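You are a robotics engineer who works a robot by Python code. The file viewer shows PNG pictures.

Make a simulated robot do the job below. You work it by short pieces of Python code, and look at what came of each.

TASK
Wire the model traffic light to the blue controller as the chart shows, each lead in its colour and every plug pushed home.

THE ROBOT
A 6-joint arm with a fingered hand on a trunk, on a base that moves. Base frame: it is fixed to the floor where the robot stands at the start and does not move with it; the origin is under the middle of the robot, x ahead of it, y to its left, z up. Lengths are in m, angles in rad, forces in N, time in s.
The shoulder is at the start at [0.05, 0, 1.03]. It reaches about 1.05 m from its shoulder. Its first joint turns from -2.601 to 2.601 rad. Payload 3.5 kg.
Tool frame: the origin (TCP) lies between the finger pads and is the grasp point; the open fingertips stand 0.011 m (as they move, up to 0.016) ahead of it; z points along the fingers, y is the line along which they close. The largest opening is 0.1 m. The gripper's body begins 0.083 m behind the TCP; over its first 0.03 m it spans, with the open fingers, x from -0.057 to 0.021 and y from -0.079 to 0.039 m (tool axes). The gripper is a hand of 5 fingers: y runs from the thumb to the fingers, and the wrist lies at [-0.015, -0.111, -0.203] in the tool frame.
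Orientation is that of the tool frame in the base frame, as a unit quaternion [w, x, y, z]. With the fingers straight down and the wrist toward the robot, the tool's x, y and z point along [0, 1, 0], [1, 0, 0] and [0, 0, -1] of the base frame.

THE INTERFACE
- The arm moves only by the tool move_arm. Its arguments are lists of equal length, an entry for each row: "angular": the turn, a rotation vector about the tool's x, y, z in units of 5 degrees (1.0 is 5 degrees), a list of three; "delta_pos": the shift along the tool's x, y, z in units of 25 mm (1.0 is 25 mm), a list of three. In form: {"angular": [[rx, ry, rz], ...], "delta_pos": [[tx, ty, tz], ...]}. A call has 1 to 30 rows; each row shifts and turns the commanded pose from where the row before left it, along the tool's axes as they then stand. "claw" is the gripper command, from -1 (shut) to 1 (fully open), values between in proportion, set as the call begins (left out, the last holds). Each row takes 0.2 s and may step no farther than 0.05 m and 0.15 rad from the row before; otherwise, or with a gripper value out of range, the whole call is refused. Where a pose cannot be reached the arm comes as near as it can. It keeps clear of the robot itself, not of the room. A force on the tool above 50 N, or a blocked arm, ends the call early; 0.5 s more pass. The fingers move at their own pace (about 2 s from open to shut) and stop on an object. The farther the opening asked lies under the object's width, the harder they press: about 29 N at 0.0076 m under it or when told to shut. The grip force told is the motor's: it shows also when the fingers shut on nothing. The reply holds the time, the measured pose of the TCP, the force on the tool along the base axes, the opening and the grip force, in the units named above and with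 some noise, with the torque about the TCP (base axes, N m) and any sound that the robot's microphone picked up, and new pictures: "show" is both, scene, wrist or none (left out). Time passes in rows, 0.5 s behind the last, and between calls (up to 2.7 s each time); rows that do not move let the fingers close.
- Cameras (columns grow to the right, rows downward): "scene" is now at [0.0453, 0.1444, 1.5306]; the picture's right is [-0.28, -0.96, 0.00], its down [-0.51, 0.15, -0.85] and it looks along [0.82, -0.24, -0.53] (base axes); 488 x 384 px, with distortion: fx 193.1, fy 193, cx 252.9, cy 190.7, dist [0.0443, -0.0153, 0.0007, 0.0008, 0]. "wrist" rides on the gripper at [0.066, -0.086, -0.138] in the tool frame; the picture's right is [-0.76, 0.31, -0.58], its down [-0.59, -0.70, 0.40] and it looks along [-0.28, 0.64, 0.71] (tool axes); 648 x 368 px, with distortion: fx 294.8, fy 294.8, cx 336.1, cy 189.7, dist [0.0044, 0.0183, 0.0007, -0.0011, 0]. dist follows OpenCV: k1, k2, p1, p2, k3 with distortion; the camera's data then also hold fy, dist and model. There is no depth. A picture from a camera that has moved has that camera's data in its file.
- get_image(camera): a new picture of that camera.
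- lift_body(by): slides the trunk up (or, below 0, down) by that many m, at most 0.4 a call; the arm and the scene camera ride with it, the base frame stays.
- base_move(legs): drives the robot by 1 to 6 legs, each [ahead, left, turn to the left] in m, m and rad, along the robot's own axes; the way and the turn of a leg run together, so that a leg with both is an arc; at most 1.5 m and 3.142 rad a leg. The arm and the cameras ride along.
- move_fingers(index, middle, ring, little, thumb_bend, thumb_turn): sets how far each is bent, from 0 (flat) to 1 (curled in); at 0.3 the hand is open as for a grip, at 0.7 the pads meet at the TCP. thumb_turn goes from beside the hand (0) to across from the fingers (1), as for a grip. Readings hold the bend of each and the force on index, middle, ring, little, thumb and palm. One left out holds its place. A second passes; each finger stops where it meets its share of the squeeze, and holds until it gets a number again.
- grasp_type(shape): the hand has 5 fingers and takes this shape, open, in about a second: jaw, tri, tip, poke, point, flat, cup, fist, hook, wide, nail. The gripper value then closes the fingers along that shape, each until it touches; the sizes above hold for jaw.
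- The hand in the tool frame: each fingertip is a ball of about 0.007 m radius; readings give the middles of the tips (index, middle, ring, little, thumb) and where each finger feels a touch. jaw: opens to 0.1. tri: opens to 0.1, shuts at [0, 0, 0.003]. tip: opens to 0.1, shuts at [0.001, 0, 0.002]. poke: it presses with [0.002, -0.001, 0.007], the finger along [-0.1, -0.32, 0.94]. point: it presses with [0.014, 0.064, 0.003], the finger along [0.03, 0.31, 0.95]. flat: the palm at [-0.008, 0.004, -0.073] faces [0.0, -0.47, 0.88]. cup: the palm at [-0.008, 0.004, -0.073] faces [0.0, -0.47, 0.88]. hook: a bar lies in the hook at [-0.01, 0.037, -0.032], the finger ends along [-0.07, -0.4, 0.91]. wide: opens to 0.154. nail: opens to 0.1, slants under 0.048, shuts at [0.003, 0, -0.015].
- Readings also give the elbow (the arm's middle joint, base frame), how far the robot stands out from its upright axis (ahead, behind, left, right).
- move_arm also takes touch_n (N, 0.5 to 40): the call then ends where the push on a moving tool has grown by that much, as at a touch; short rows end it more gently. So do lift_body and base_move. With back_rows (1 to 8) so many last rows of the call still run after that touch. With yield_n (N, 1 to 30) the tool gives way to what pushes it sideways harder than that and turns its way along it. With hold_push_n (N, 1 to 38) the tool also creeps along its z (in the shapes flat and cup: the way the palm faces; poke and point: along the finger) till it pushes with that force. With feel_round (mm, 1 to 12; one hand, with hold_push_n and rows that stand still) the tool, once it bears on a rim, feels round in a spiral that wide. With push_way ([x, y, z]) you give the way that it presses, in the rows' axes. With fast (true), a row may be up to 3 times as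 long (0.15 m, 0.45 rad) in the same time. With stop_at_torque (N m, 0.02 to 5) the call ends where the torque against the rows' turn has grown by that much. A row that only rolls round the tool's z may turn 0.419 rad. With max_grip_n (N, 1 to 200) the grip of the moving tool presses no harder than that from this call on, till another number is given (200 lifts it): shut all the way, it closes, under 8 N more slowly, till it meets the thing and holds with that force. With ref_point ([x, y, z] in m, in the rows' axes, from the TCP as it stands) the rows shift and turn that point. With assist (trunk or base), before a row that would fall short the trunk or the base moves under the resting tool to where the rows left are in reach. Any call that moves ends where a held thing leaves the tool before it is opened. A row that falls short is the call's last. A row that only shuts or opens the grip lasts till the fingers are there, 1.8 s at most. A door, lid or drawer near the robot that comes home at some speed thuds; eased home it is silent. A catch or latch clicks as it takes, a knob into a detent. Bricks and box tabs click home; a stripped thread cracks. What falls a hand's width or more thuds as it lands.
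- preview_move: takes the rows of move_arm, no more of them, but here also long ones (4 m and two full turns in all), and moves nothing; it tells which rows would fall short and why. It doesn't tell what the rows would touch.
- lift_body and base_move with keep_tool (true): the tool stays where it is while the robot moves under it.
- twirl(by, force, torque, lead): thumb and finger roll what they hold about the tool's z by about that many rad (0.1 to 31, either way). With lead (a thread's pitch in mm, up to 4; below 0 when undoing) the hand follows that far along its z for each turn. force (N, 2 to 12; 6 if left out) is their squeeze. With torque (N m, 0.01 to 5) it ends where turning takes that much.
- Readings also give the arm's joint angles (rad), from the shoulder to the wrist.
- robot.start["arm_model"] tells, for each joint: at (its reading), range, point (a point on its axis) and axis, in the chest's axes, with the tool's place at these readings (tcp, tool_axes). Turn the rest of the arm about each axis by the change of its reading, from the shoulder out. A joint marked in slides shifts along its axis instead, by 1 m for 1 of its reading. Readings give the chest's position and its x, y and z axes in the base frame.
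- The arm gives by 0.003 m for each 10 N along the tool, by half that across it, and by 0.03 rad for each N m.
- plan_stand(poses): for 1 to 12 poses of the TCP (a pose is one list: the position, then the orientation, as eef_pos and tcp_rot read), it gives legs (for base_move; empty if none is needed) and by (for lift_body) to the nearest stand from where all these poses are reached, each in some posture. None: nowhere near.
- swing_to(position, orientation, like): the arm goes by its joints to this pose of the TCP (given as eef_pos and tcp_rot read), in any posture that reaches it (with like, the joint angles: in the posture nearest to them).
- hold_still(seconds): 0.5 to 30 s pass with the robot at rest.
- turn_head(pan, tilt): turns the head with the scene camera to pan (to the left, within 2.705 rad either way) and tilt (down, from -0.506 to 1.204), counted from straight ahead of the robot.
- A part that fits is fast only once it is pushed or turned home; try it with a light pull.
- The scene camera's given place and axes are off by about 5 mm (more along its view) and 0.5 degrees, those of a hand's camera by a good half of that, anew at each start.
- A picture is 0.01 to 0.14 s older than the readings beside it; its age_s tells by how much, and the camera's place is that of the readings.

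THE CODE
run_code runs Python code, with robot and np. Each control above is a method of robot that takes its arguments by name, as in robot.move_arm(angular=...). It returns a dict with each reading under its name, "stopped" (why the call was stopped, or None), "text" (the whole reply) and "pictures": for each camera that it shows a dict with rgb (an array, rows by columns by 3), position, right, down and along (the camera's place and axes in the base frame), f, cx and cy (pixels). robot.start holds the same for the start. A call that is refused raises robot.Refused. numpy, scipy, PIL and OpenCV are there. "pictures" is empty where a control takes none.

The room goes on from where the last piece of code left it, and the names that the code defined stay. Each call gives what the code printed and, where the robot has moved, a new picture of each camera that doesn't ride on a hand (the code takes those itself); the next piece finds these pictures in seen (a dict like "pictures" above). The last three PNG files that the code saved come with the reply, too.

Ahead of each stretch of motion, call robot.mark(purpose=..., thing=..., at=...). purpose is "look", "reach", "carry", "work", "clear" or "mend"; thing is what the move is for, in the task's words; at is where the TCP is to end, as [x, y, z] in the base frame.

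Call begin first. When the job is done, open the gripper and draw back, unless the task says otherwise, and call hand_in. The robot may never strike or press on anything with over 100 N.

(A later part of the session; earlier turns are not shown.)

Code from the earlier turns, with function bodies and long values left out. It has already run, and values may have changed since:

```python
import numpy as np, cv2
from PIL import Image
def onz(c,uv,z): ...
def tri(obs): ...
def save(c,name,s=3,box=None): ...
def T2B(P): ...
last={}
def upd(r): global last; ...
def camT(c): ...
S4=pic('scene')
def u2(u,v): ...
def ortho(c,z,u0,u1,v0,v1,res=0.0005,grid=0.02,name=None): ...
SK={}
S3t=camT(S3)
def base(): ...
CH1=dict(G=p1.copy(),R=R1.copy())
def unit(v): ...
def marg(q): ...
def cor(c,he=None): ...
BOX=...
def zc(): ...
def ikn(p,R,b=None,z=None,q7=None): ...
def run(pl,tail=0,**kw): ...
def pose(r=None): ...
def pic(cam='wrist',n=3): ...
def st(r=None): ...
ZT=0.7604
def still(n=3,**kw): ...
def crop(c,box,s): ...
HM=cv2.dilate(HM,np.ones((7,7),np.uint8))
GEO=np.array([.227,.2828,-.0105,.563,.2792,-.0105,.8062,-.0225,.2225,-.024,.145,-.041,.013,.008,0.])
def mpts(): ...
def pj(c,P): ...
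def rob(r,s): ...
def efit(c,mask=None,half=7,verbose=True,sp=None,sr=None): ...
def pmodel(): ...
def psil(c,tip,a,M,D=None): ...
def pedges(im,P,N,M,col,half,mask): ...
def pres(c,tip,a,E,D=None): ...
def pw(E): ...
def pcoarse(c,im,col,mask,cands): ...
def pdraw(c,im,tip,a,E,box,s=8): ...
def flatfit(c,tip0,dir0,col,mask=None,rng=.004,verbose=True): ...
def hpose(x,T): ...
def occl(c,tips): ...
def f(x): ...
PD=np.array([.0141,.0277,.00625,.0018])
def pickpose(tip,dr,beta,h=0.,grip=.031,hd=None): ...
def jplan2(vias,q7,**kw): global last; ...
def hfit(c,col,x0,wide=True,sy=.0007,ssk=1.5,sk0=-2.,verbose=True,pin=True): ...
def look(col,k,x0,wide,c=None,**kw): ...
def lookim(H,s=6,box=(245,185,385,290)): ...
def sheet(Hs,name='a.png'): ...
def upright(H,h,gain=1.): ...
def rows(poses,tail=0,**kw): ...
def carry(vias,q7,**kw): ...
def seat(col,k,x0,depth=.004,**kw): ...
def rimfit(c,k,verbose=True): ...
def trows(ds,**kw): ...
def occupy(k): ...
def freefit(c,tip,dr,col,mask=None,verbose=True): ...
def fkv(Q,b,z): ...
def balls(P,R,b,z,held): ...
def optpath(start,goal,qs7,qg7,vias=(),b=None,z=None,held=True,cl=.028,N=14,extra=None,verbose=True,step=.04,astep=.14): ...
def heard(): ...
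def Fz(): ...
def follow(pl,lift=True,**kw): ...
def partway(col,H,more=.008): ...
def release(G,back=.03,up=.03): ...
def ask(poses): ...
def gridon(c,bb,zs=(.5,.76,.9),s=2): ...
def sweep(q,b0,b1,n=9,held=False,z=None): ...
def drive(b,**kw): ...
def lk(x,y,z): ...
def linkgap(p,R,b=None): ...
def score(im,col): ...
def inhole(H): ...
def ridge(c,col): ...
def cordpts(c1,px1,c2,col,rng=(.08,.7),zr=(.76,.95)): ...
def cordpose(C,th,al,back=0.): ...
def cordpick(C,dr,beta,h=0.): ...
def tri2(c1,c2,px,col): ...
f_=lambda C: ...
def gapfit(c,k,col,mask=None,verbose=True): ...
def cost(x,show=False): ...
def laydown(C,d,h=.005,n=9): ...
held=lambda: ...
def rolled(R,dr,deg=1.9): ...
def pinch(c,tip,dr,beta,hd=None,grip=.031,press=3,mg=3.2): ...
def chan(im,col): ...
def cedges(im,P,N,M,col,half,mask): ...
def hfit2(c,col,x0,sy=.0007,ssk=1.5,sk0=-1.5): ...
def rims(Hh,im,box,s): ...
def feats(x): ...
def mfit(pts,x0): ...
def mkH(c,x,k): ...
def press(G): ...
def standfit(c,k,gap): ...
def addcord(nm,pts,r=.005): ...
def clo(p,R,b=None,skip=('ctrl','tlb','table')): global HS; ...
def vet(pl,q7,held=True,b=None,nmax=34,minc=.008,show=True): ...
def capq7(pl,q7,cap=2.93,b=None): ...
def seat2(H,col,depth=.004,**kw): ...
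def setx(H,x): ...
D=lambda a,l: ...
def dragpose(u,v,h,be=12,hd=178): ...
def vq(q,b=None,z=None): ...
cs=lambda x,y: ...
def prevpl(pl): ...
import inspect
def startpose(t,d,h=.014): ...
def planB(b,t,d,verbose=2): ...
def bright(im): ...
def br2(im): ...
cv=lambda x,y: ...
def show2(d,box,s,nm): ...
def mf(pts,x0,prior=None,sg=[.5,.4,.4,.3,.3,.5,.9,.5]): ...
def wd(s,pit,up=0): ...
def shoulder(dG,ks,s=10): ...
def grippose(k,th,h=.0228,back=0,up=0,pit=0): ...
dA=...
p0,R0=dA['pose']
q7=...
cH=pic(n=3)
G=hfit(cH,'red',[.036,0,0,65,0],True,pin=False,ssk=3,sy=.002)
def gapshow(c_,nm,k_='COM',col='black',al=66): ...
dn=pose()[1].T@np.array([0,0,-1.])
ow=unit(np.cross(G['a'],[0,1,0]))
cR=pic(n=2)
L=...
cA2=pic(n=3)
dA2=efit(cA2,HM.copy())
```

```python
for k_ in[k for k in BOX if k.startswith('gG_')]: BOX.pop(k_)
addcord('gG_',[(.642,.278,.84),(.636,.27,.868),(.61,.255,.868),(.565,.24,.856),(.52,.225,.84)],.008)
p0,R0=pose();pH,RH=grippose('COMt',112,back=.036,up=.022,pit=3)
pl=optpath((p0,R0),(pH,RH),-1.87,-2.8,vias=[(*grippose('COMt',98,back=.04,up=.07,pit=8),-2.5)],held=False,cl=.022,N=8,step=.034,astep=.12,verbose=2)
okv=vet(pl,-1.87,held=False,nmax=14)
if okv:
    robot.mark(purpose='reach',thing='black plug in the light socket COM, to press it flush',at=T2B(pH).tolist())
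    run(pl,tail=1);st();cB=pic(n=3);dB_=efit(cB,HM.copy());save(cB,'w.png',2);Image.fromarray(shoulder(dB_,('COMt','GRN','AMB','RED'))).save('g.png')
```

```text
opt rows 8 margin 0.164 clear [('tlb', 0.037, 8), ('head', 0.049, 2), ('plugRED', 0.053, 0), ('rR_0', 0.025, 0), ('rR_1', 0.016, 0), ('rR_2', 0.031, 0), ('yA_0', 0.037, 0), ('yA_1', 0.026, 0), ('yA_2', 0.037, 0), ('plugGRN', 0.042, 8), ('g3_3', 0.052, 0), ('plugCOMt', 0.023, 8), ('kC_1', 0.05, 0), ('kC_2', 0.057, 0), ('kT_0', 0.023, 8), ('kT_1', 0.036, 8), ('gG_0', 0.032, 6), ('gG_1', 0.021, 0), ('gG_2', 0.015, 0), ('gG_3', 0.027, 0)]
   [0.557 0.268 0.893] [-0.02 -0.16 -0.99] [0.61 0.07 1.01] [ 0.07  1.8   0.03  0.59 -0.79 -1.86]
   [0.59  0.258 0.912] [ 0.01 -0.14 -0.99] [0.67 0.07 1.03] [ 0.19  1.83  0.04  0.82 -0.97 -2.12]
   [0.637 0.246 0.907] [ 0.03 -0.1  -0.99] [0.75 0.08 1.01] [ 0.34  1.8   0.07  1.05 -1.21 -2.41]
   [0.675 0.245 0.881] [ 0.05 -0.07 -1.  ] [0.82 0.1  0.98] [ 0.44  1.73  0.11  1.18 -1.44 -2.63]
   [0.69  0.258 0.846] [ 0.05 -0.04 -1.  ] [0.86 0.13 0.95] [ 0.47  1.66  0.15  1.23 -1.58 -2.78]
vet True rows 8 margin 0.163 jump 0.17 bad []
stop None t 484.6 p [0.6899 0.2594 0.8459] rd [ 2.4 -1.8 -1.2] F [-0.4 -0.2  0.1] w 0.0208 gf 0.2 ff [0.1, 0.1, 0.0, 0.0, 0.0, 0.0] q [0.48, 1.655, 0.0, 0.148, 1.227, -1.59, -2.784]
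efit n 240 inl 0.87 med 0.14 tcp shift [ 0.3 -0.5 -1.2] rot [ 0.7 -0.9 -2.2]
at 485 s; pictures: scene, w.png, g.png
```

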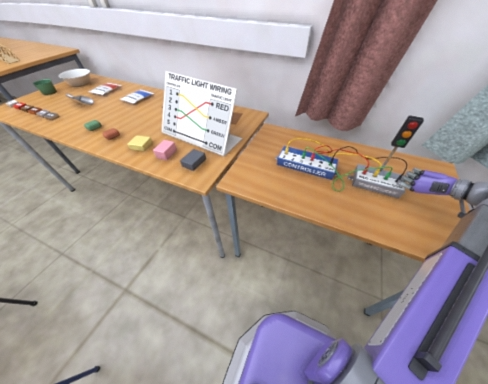

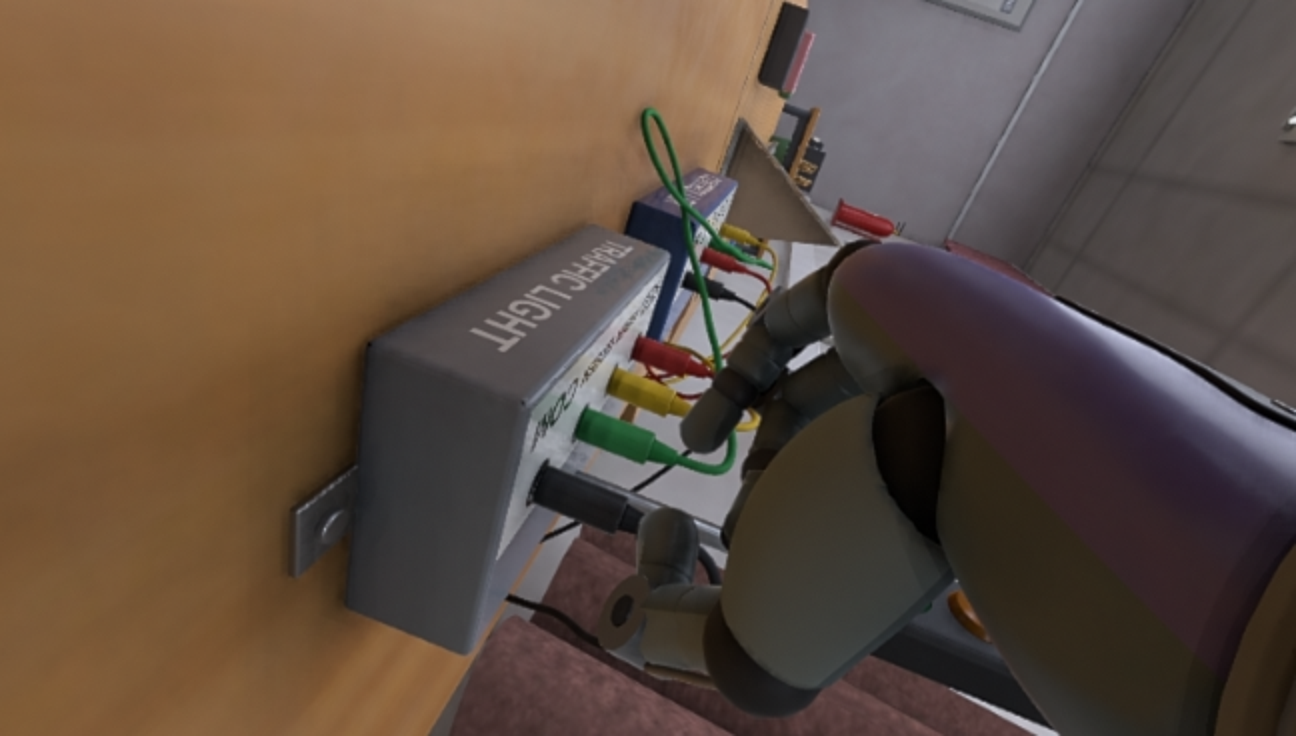

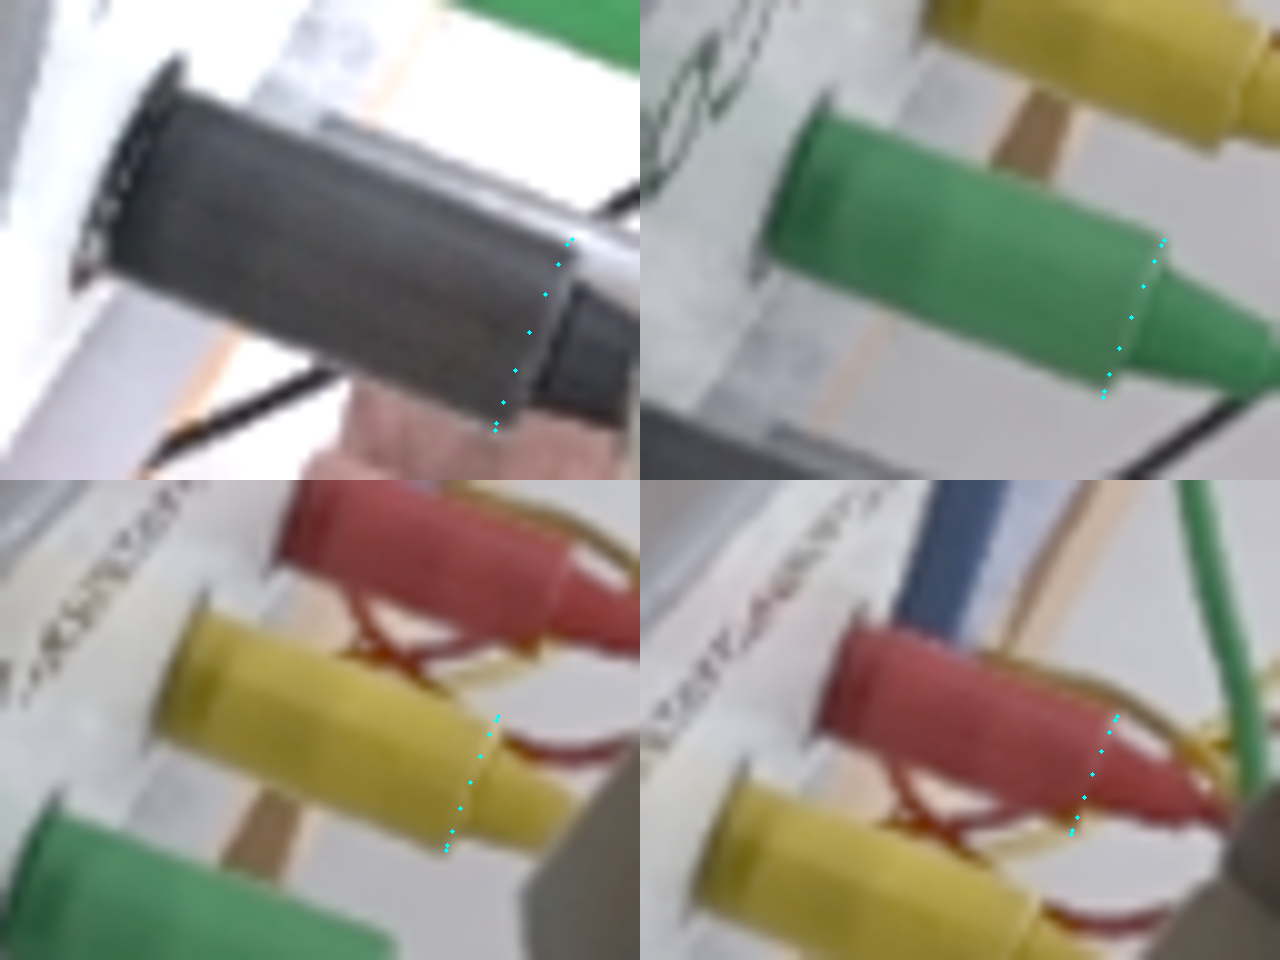

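```python
p0,R0=dB_['pose'];L=[grippose('COMt',112,.0228,back=b_,up=u_,pit=3) for b_,u_ in((.031,.017),(.018,.007),(.006,.001),(0,0))]
for p,R in L: q=ikn(p,R,base(),None,-2.8);assert marg(q)>.03
robot.mark(purpose='reach',thing='black plug in the light socket COM, to press it flush',at=T2B(L[-1][0]).tolist())
r=rows([(p0,R0)]+L,tail=1);st()
cH=pic(n=3);G=hfit(cH,'black',[.036,0,0,65,0],True,pin=False,ssk=3,sy=.002);sf=standfit(cH,'COMt',0);print(sf*1000)
Image.fromarray(rims(G,br2(cH['rgb']),np.array([265,185,385,295]),10)).save('r0.png')
if not r['stopped'] and G['inl']>.7 and abs(G['x'][1])<.002 and abs(G['x'][2])<.002 and np.hypot(*sf[:2])<.0025:
    dn=pose()[1].T@np.array([0,0,-1.]);ow=unit(np.cross(G['a'],[0,1,0]))
    robot.mark(purpose='work',thing='push the black plug flush in the light socket COM',at=T2B(pose()[0]+[0,0,-.004]).tolist())
    trows([ow*G['x'][1]*.5+np.array([0,G['x'][2]*.5,0])],claw=-1,max_grip_n=18)
    if last['gripper_force']<12: still(2)
    st();trows([dn*.0015]*6+[0*dn],touch_n=18);st();cR=pic(n=2);gapshow(cR,'r1.png','COMt','black')
```

```text
stop None t 486.0 p [0.6752 0.291  0.8257] rd [ 2.9 -0.  -1.5] F [ 0.6 -0.7 -0.2] w 0.0208 gf 0.1 ff [0.0, 0.0, 0.1, 0.0, 0.0, 0.1] q [0.44, 1.62, 0.0, 0.169, 1.225, -1.541, -2.801]
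hfit tip [36.4 -2.  -0.7] grip,out,side [36.5  1.3 -0.4] al,sk [68.9 -2.3] n [41  9  6  0  0] res [-0.1, 0.03, 0.14, None, None] inl 0.98
[-1.4213 -0.1704 24.344 ]
stop None t 487.6 p [0.6747 0.2911 0.8259] rd [ 2.8 -0.  -1.6] F [ 2.   0.1 -0.2] w 0.0056 gf 18.4 ff [17.6, 0.1, 0.1, 0.0, 18.1, 0.0] q [0.438, 1.621, 0.0, 0.169, 1.225, -1.539, -2.8]
stop None t 489.1 p [0.6761 0.2893 0.823 ] rd [ 2.1 -0.8 -1.9] F [ 0.9 -0.  16.4] w 0.0056 gf 18.3 ff [19.2, 0.0, 0.1, 0.0, 20.8, 0.1] q [0.44, 1.614, 0.0, 0.169, 1.225, -1.539, -2.805]
hfit tip [34.4 -2.1 -0.2] grip,out,side [35.4  0.8 -0.3] al,sk [66.  -1.8] n [23 10  3  0  0] res [0.0, -0.02, 0.04, None, None] inl 0.94
gap by rim -2.3 by efit -0.2
at 489 s; pictures: scene, r0.png, r1.png
```

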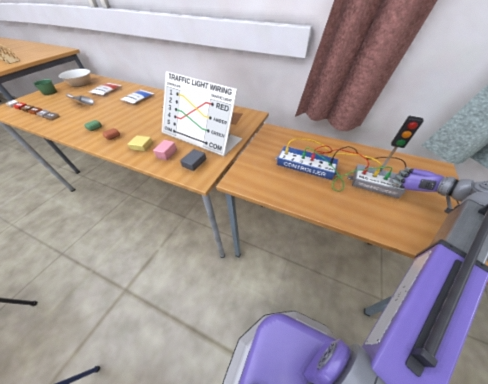

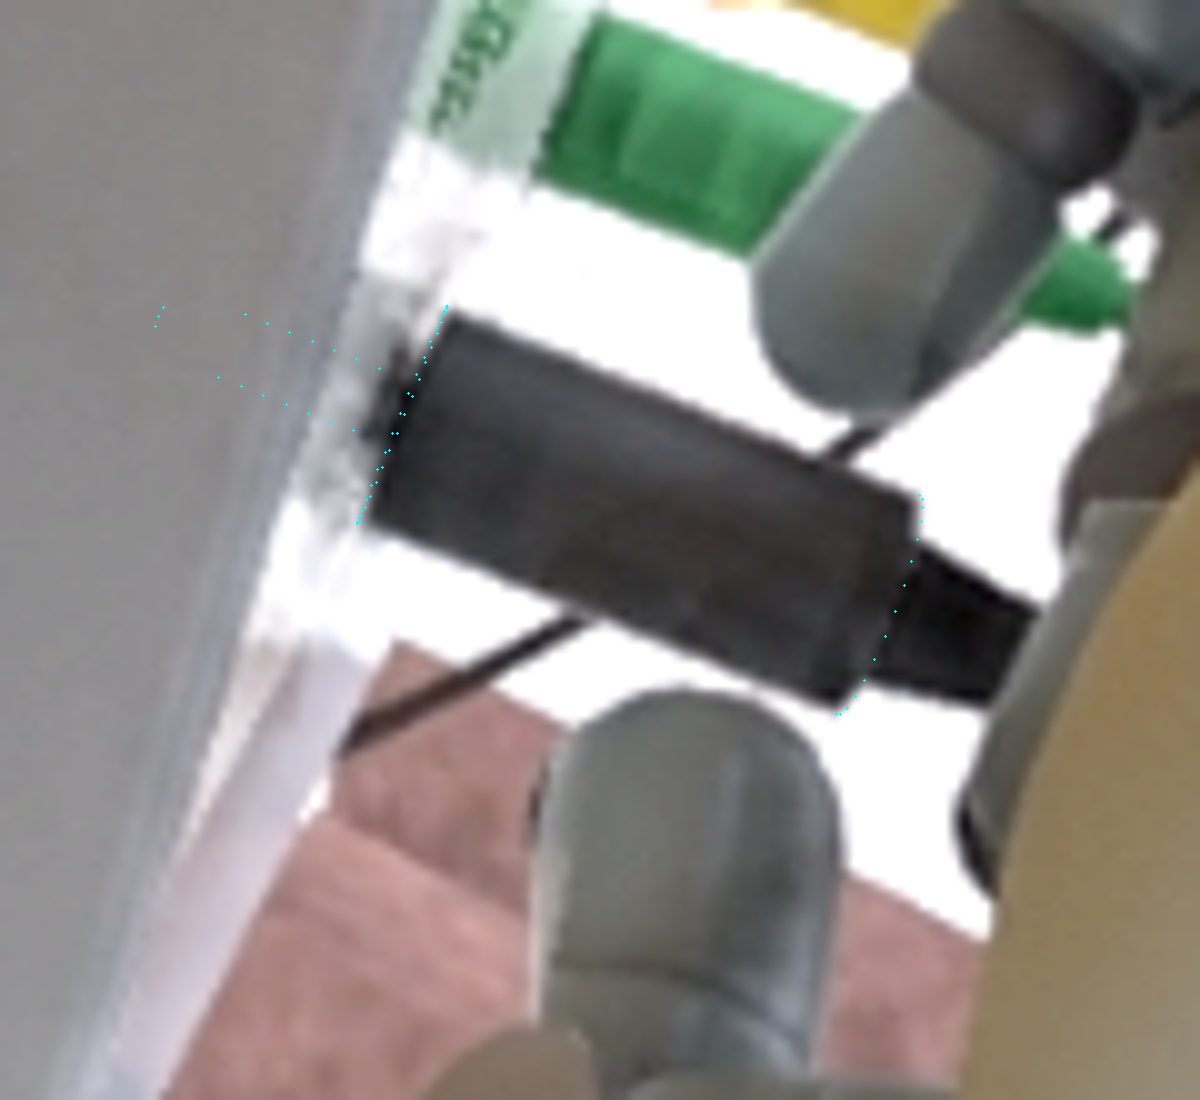

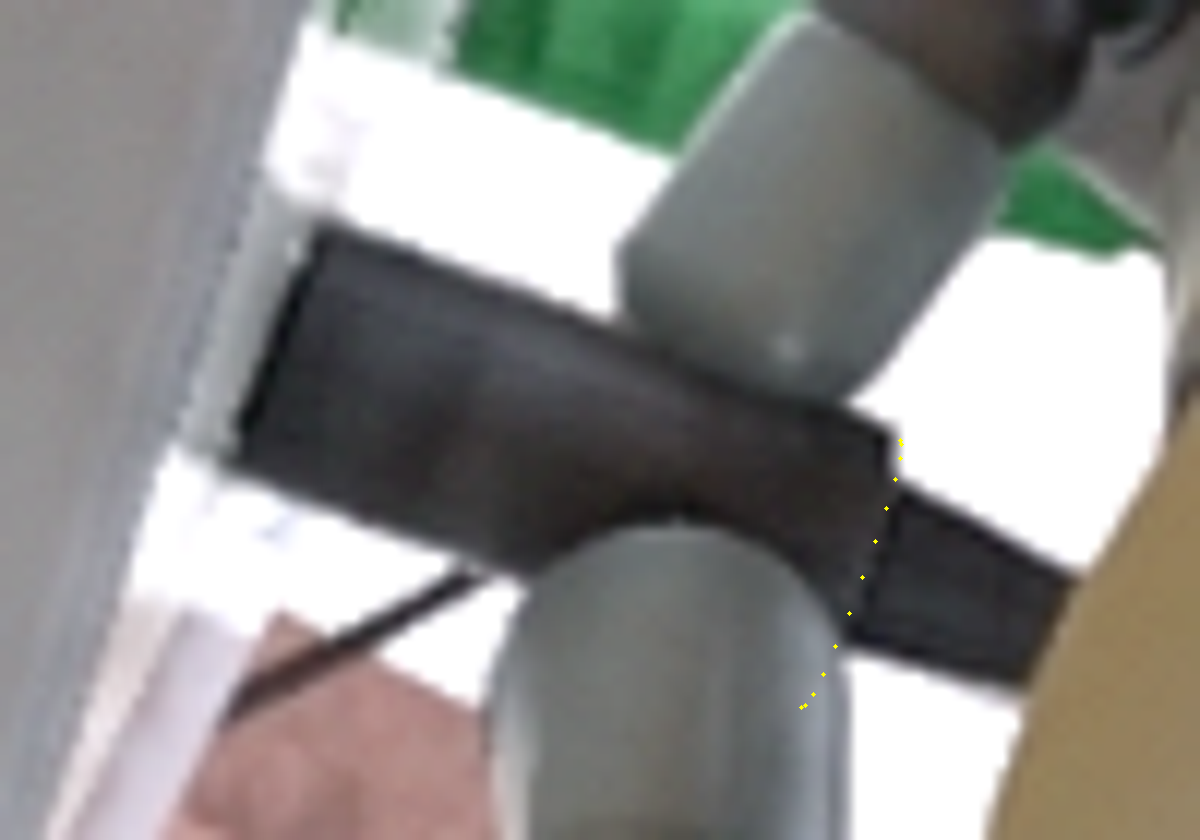

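```python
L=[grippose('COMt',112,.0222,back=b_,up=u_,pit=3) for b_,u_ in((0,0),(.001,.001),(.008,.002),(.022,.009),(.038,.02),(.05,.03))]
robot.mark(purpose='clear',thing='black plug in the light socket COM',at=T2B(L[-1][0]).tolist())
trows([-dn*.003]*2);st()
r=rows(L,claw=-.6);st()
cB=pic(n=4);dB_=efit(cB,HM.copy());save(cB,'w.png',2);Image.fromarray(shoulder(dB_,('COMt','GRN','AMB','RED'))).save('g.png')
S3=pic('scene',5);save(S3,'s1.png',8,(270,110,420,210))
```

```text
stop None t 489.8 p [0.6772 0.2895 0.8249] rd [ 0.8 -0.3 -2.7] F [ 1.1 -0.2  4.9] w 0.0055 gf 18.0 ff [18.9, 0.1, 0.0, 0.0, 19.5, 0.0] q [0.44, 1.618, 0.0, 0.169, 1.223, -1.541, -2.801]
stop None t 491.3 p [0.6943 0.2443 0.853 ] rd [ 1.2  0.4 -1.2] F [-0.1 -0.3 -0.3] w 0.0201 gf 0.0 ff [0.1, 0.0, 0.1, 0.1, 0.0, 0.0] q [0.497, 1.667, 0.0, 0.138, 1.229, -1.609, -2.777]
efit n 259 inl 0.87 med 0.13 tcp shift [-0.4 -0.1 -0.9] rot [-0.3 -1.4 -2.5]
at 491 s; pictures: scene, w.png, g.png, s1.png
```

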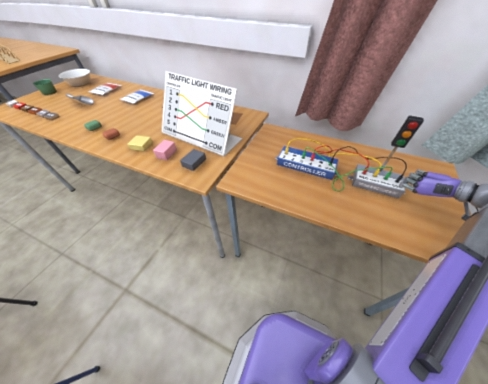

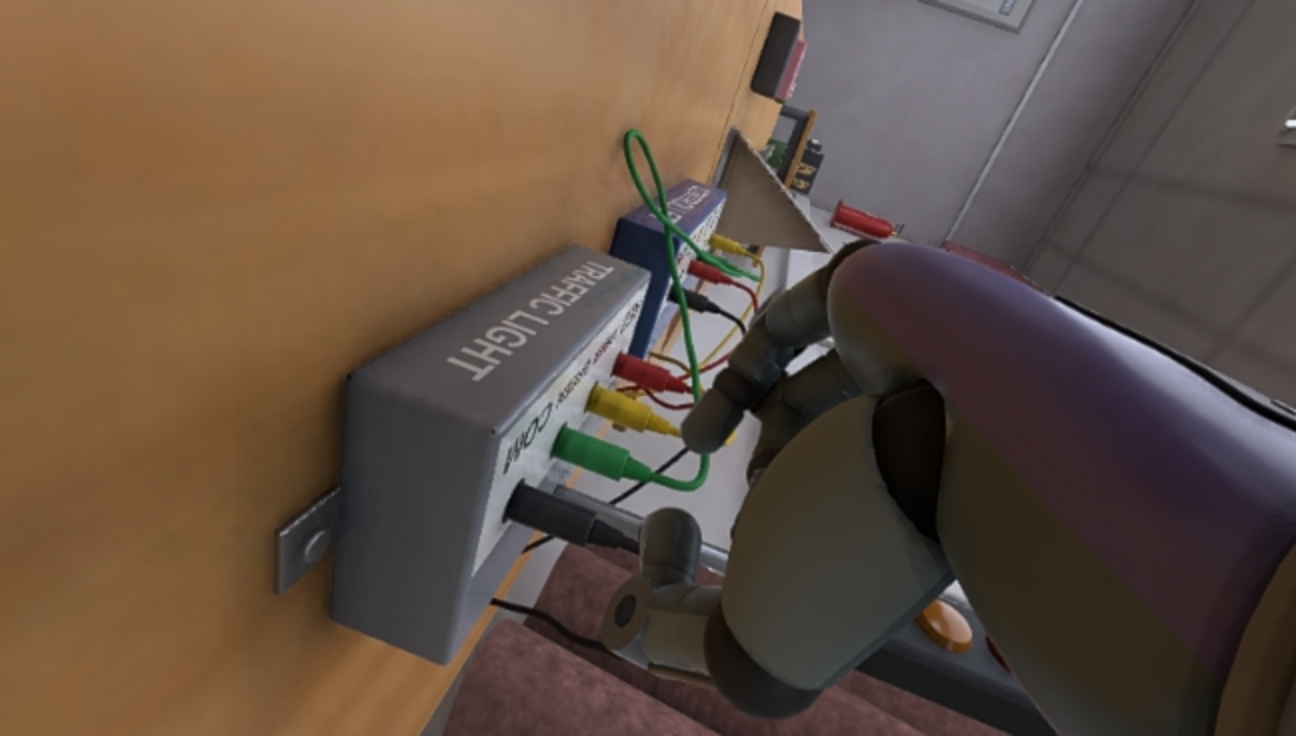

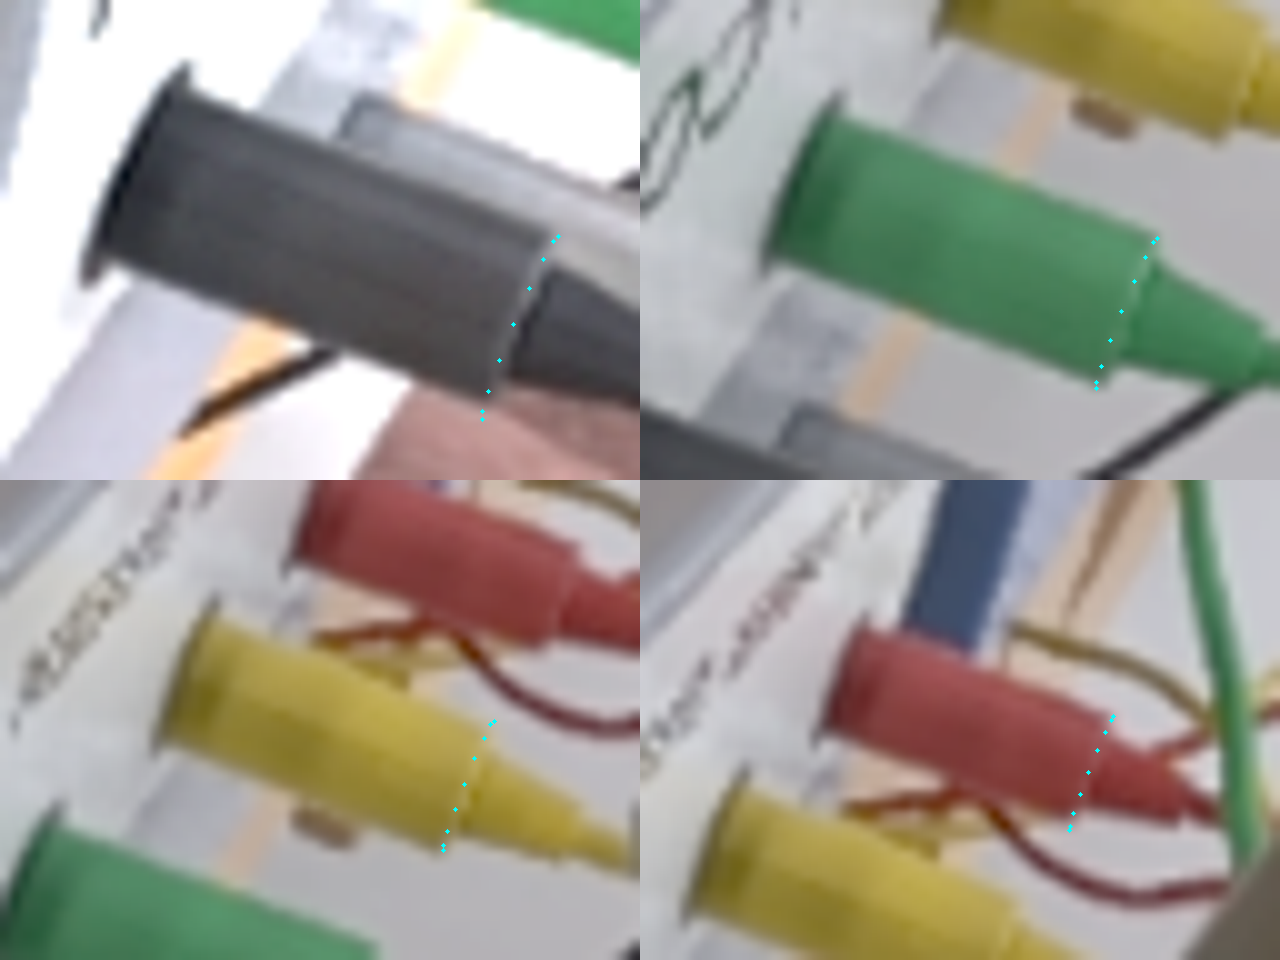

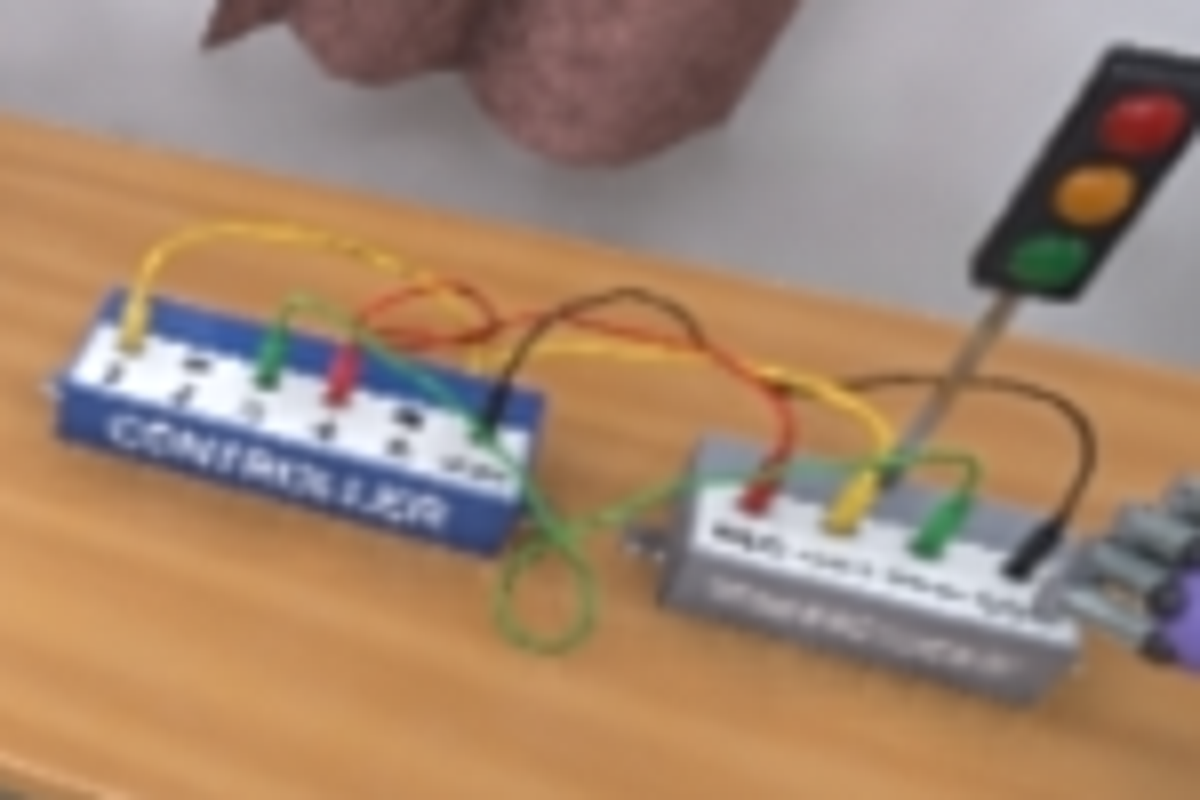

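```python
print(tri([(dB_,np.array([632,133])/2-.25),(S3,np.array([545,650])/8+[270,110]-.5)]),onz(dB_,np.array([632,133])/2-.25,ZT+.002),onz(S3,np.array([545,650])/8+[270,110]-.5,ZT+.002))
save(S3,'s1.png',10,(150,60,270,180))
ortho(S3,ZT,-.55,.75,-.06,.6,res=.001,grid=.05,name='o.png')
save(dB_,'w.png',7,(290,10,450,150))
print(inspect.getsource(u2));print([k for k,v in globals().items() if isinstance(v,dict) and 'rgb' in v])
```

```text
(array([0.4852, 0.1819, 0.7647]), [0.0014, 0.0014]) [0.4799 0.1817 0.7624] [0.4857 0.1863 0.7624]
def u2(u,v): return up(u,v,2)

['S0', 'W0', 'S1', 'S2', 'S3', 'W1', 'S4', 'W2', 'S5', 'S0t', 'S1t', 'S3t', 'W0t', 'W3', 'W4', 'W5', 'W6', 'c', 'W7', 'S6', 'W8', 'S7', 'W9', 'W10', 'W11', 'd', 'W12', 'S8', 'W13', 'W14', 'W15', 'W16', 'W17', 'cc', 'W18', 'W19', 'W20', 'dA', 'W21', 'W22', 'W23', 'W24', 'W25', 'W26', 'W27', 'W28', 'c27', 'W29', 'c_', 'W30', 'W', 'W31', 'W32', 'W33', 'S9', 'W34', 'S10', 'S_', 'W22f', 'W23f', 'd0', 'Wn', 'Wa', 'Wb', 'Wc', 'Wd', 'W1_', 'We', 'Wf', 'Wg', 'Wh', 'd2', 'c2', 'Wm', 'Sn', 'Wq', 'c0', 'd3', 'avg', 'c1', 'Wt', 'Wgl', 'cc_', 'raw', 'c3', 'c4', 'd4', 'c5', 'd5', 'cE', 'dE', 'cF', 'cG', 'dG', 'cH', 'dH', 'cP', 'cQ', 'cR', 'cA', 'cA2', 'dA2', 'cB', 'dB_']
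at 491 s; pictures: s1.png, o.png, w.png
```

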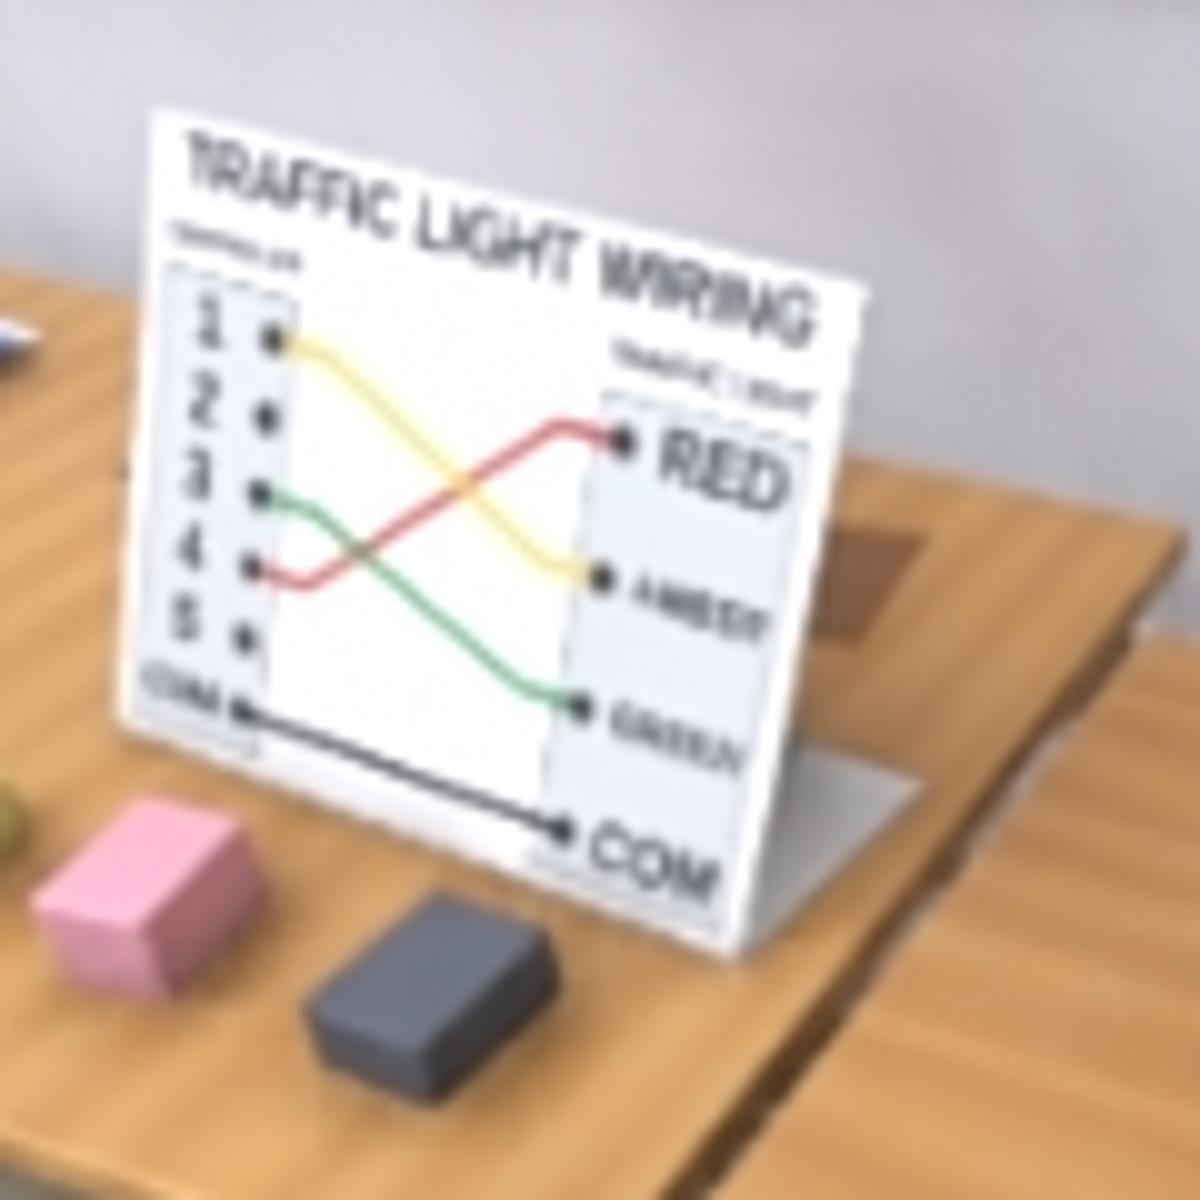

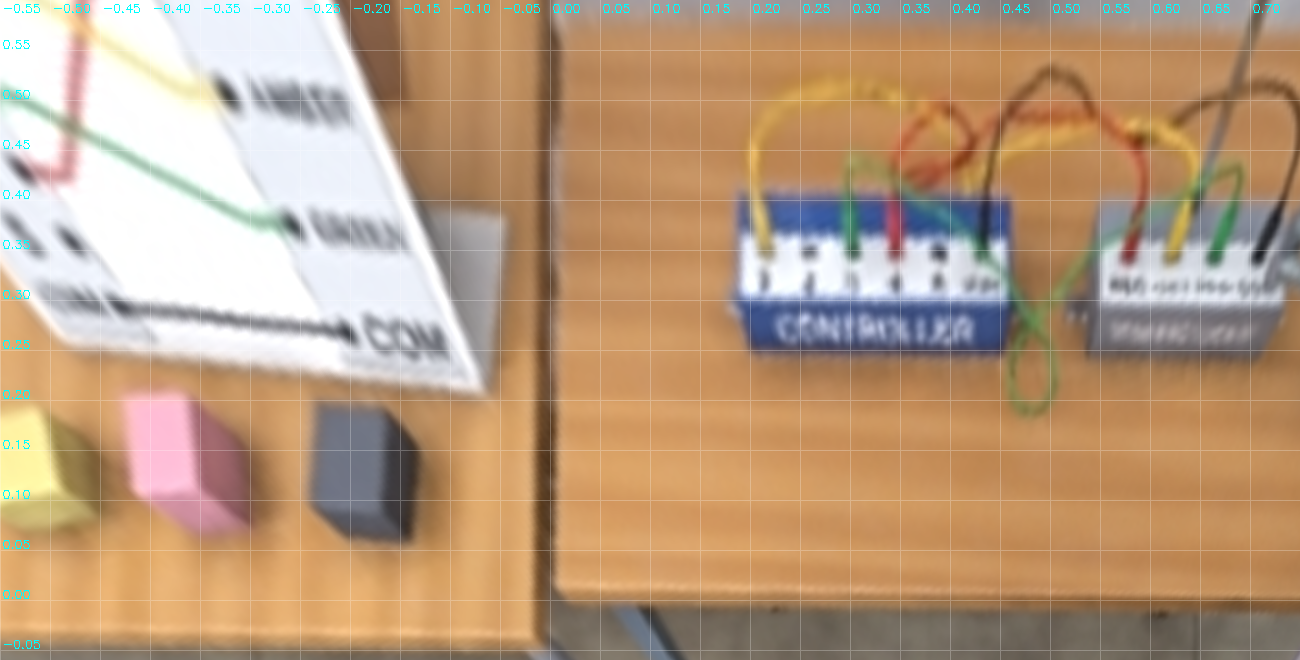

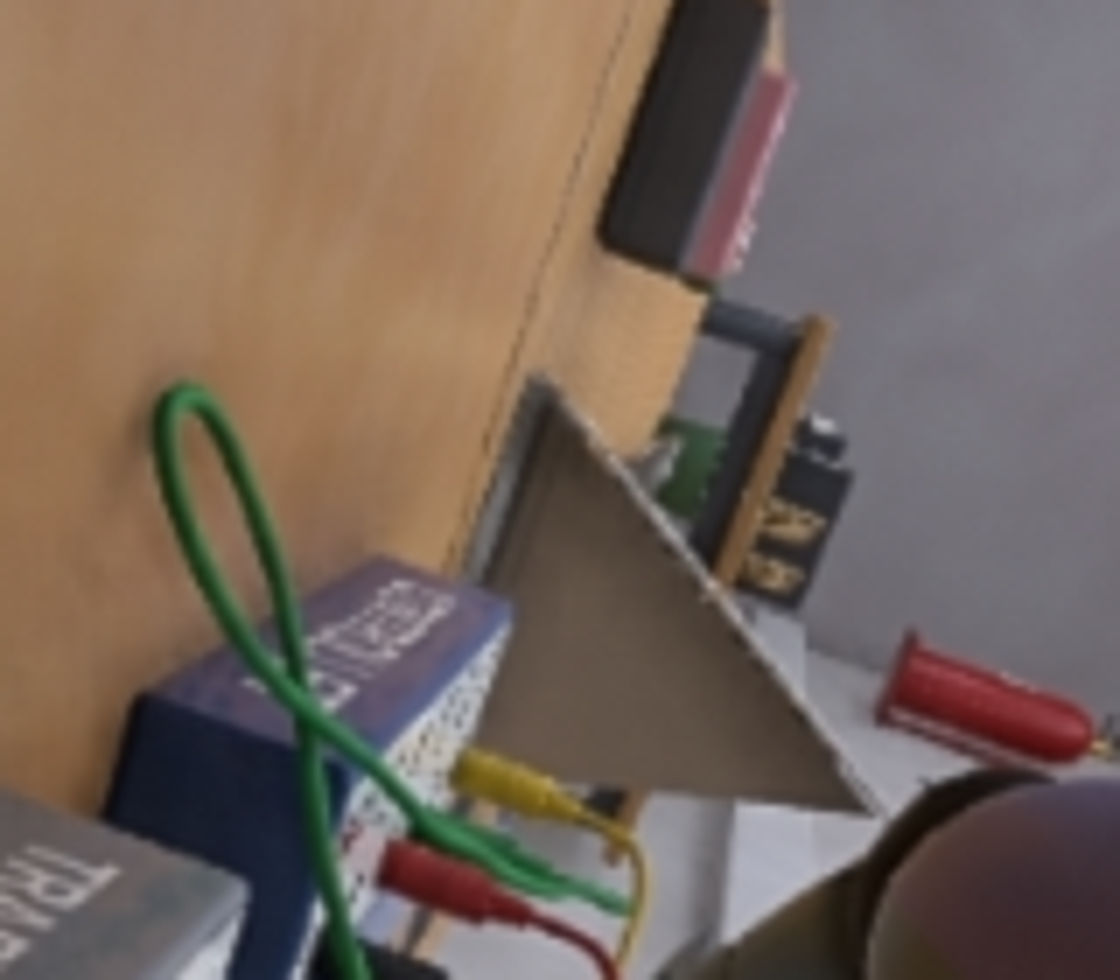

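```python
Ss=camT(robot.start['pictures']['scene']);print(Ss['position'])
for nm in('S0t','S1t','S3t','S4','S5','S6','S7','S8'):
    c_=globals()[nm];print(nm,np.round(c_['position'],3),c_['rgb'].shape,np.round(c_['along'],2))
ims=[ortho(c_,ZT,-.05,.75,-.08,.35,res=.001,grid=.05) for c_ in(S3t,S4)]
Image.fromarray(np.vstack(ims)).save('o.png');save(Ss,'s0.png',2);save(S3t,'s1.png',2)
```

```text
[-0.6471 -0.3448  1.5306]
S0t [-0.647 -0.345  1.531] (384, 488, 3) [ 0.73  0.43 -0.53]
S1t [-0.645 -0.407  1.509] (384, 488, 3) [ 0.68 -0.13 -0.72]
S3t [-0.418 -0.183  1.684] (384, 488, 3) [ 0.61  0.26 -0.75]
S4 [ 0.243 -0.248  1.684] (384, 488, 3) [-0.02  0.66 -0.75]
S5 [ 0.217 -0.309  1.684] (384, 488, 3) [-0.26  0.61 -0.75]
S6 [-0.101 -0.363  1.684] (384, 488, 3) [-0.26  0.61 -0.75]
S7 [-0.104 -0.362  1.684] (384, 488, 3) [-0.26  0.61 -0.75]
S8 [ 0.309 -0.186  1.684] (384, 488, 3) [-0.26  0.61 -0.75]
at 491 s; pictures: o.png, s0.png, s1.png
```

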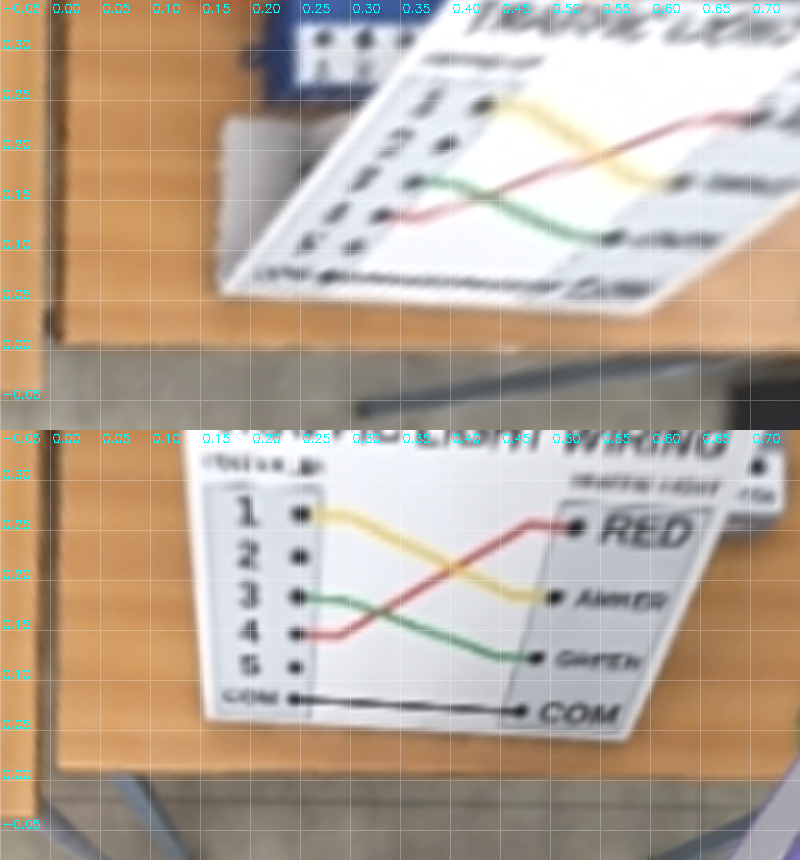

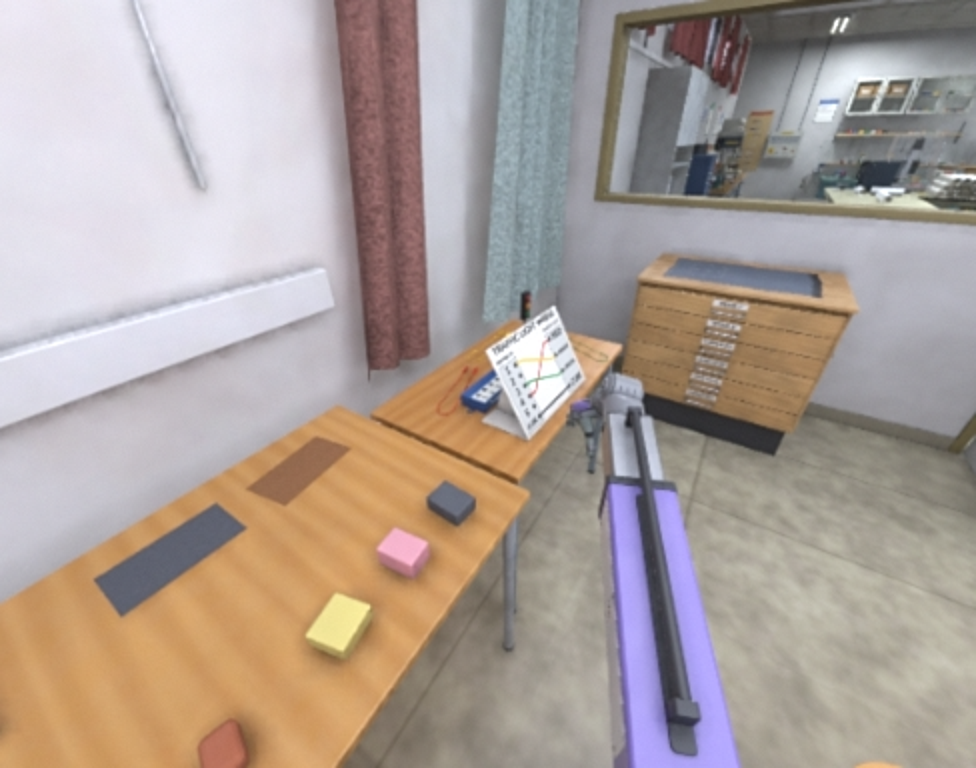

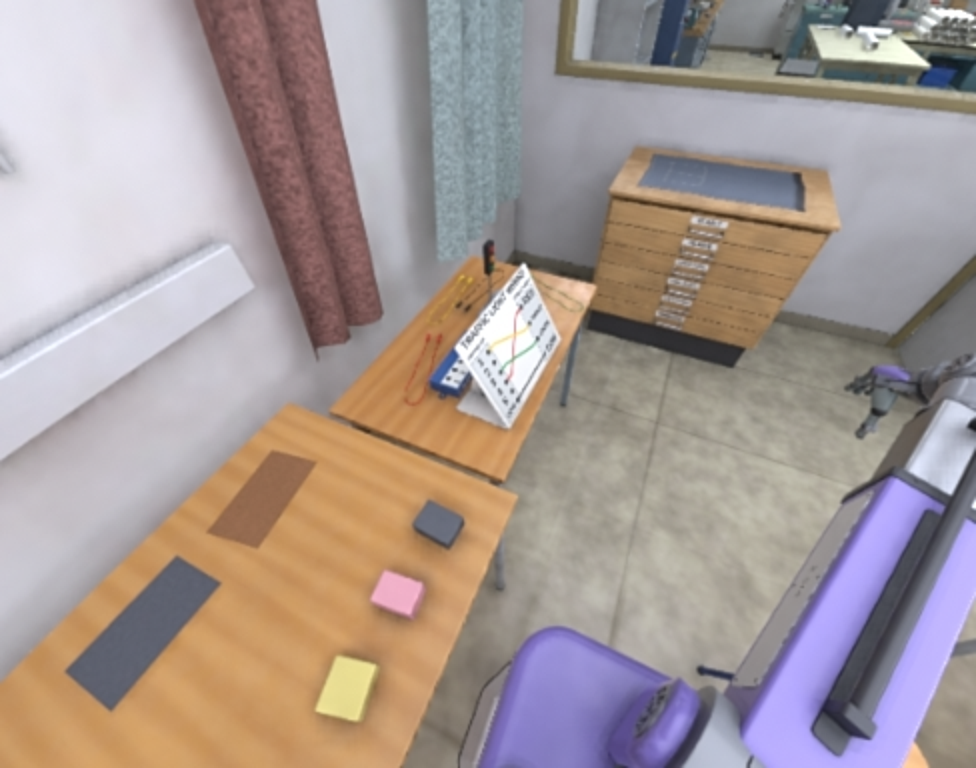

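```python
p0,R0=pose()
for h in np.arange(0,.31,.04): print(round(h,2),[x for x in clo(p0+[0,0,h],R0,skip=('table',)) if x[2]!='link'][:2])
mn=min(min(x[0] for x in clo(p0+[0,0,h],R0,skip=('table',)) if x[2]!='link') for h in np.arange(0,.31,.02));assert mn>.02
PRE=CH1['G']-CH1['R'][:,2]*.085
robot.mark(purpose='reach',thing='wiring chart, to put it back',at=T2B(PRE).tolist())
upd(robot.lift_body(by=.30));st();print(zc())
assert not last['stopped'] and pose()[0][2]>1.13
r=drive((0.09,-0.385,90))
S4n=pic('scene',4);save(S4n,'s1.png',2);Wn=cor(pic(n=2));save(Wn,'w.png',2)
```

```text
0.0 [(0.038, 'gG_1', 'idx'), (0.038, 'kT_0', 'thumb')]
0.04 [(0.042, 'gG_1', 'idx'), (0.042, 'kT_0', 'thumb')]
0.08 [(0.067, 'kT_0', 'thumb'), (0.068, 'gG_1', 'idx')]
0.12 [(0.075, 'head', 'idx'), (0.097, 'pole', 'idx')]
0.16 [(0.075, 'head', 'idx'), (0.11, 'pole', 'idx')]
0.2 [(0.075, 'head', 'idx'), (0.134, 'pole', 'idx')]
0.24 [(0.087, 'head', 'idx'), (0.164, 'pole', 'idx')]
0.28 [(0.112, 'head', 'idx'), (0.197, 'pole', 'idx')]
stop None t 495.9 p [0.6952 0.2443 1.1507] rd [ 0.7 -0.4 -0.4] F [-0.9 -0.1 -0.7] w 0.0202 gf 0.1 ff [0.0, 0.1, 0.1, 0.0, 0.0, 0.1] q [0.499, 1.667, 0.0, 0.138, 1.23, -1.613, -2.777]
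1.1899
stop None t 498.9 p [0.2122 0.3332 1.1523] rd [ 2.4 -1.8 -1.2] F [-0.1  0.1  0.4] w 0.0202 gf 0.1 ff [0.1, 0.0, 0.0, 0.0, 0.0, 0.0] q [0.497, 1.669, 0.0, 0.138, 1.229, -1.611, -2.775]
base [ 0.0884 -0.3863 90.5273] 1.1909
at 499 s; pictures: scene, s1.png, w.png
```

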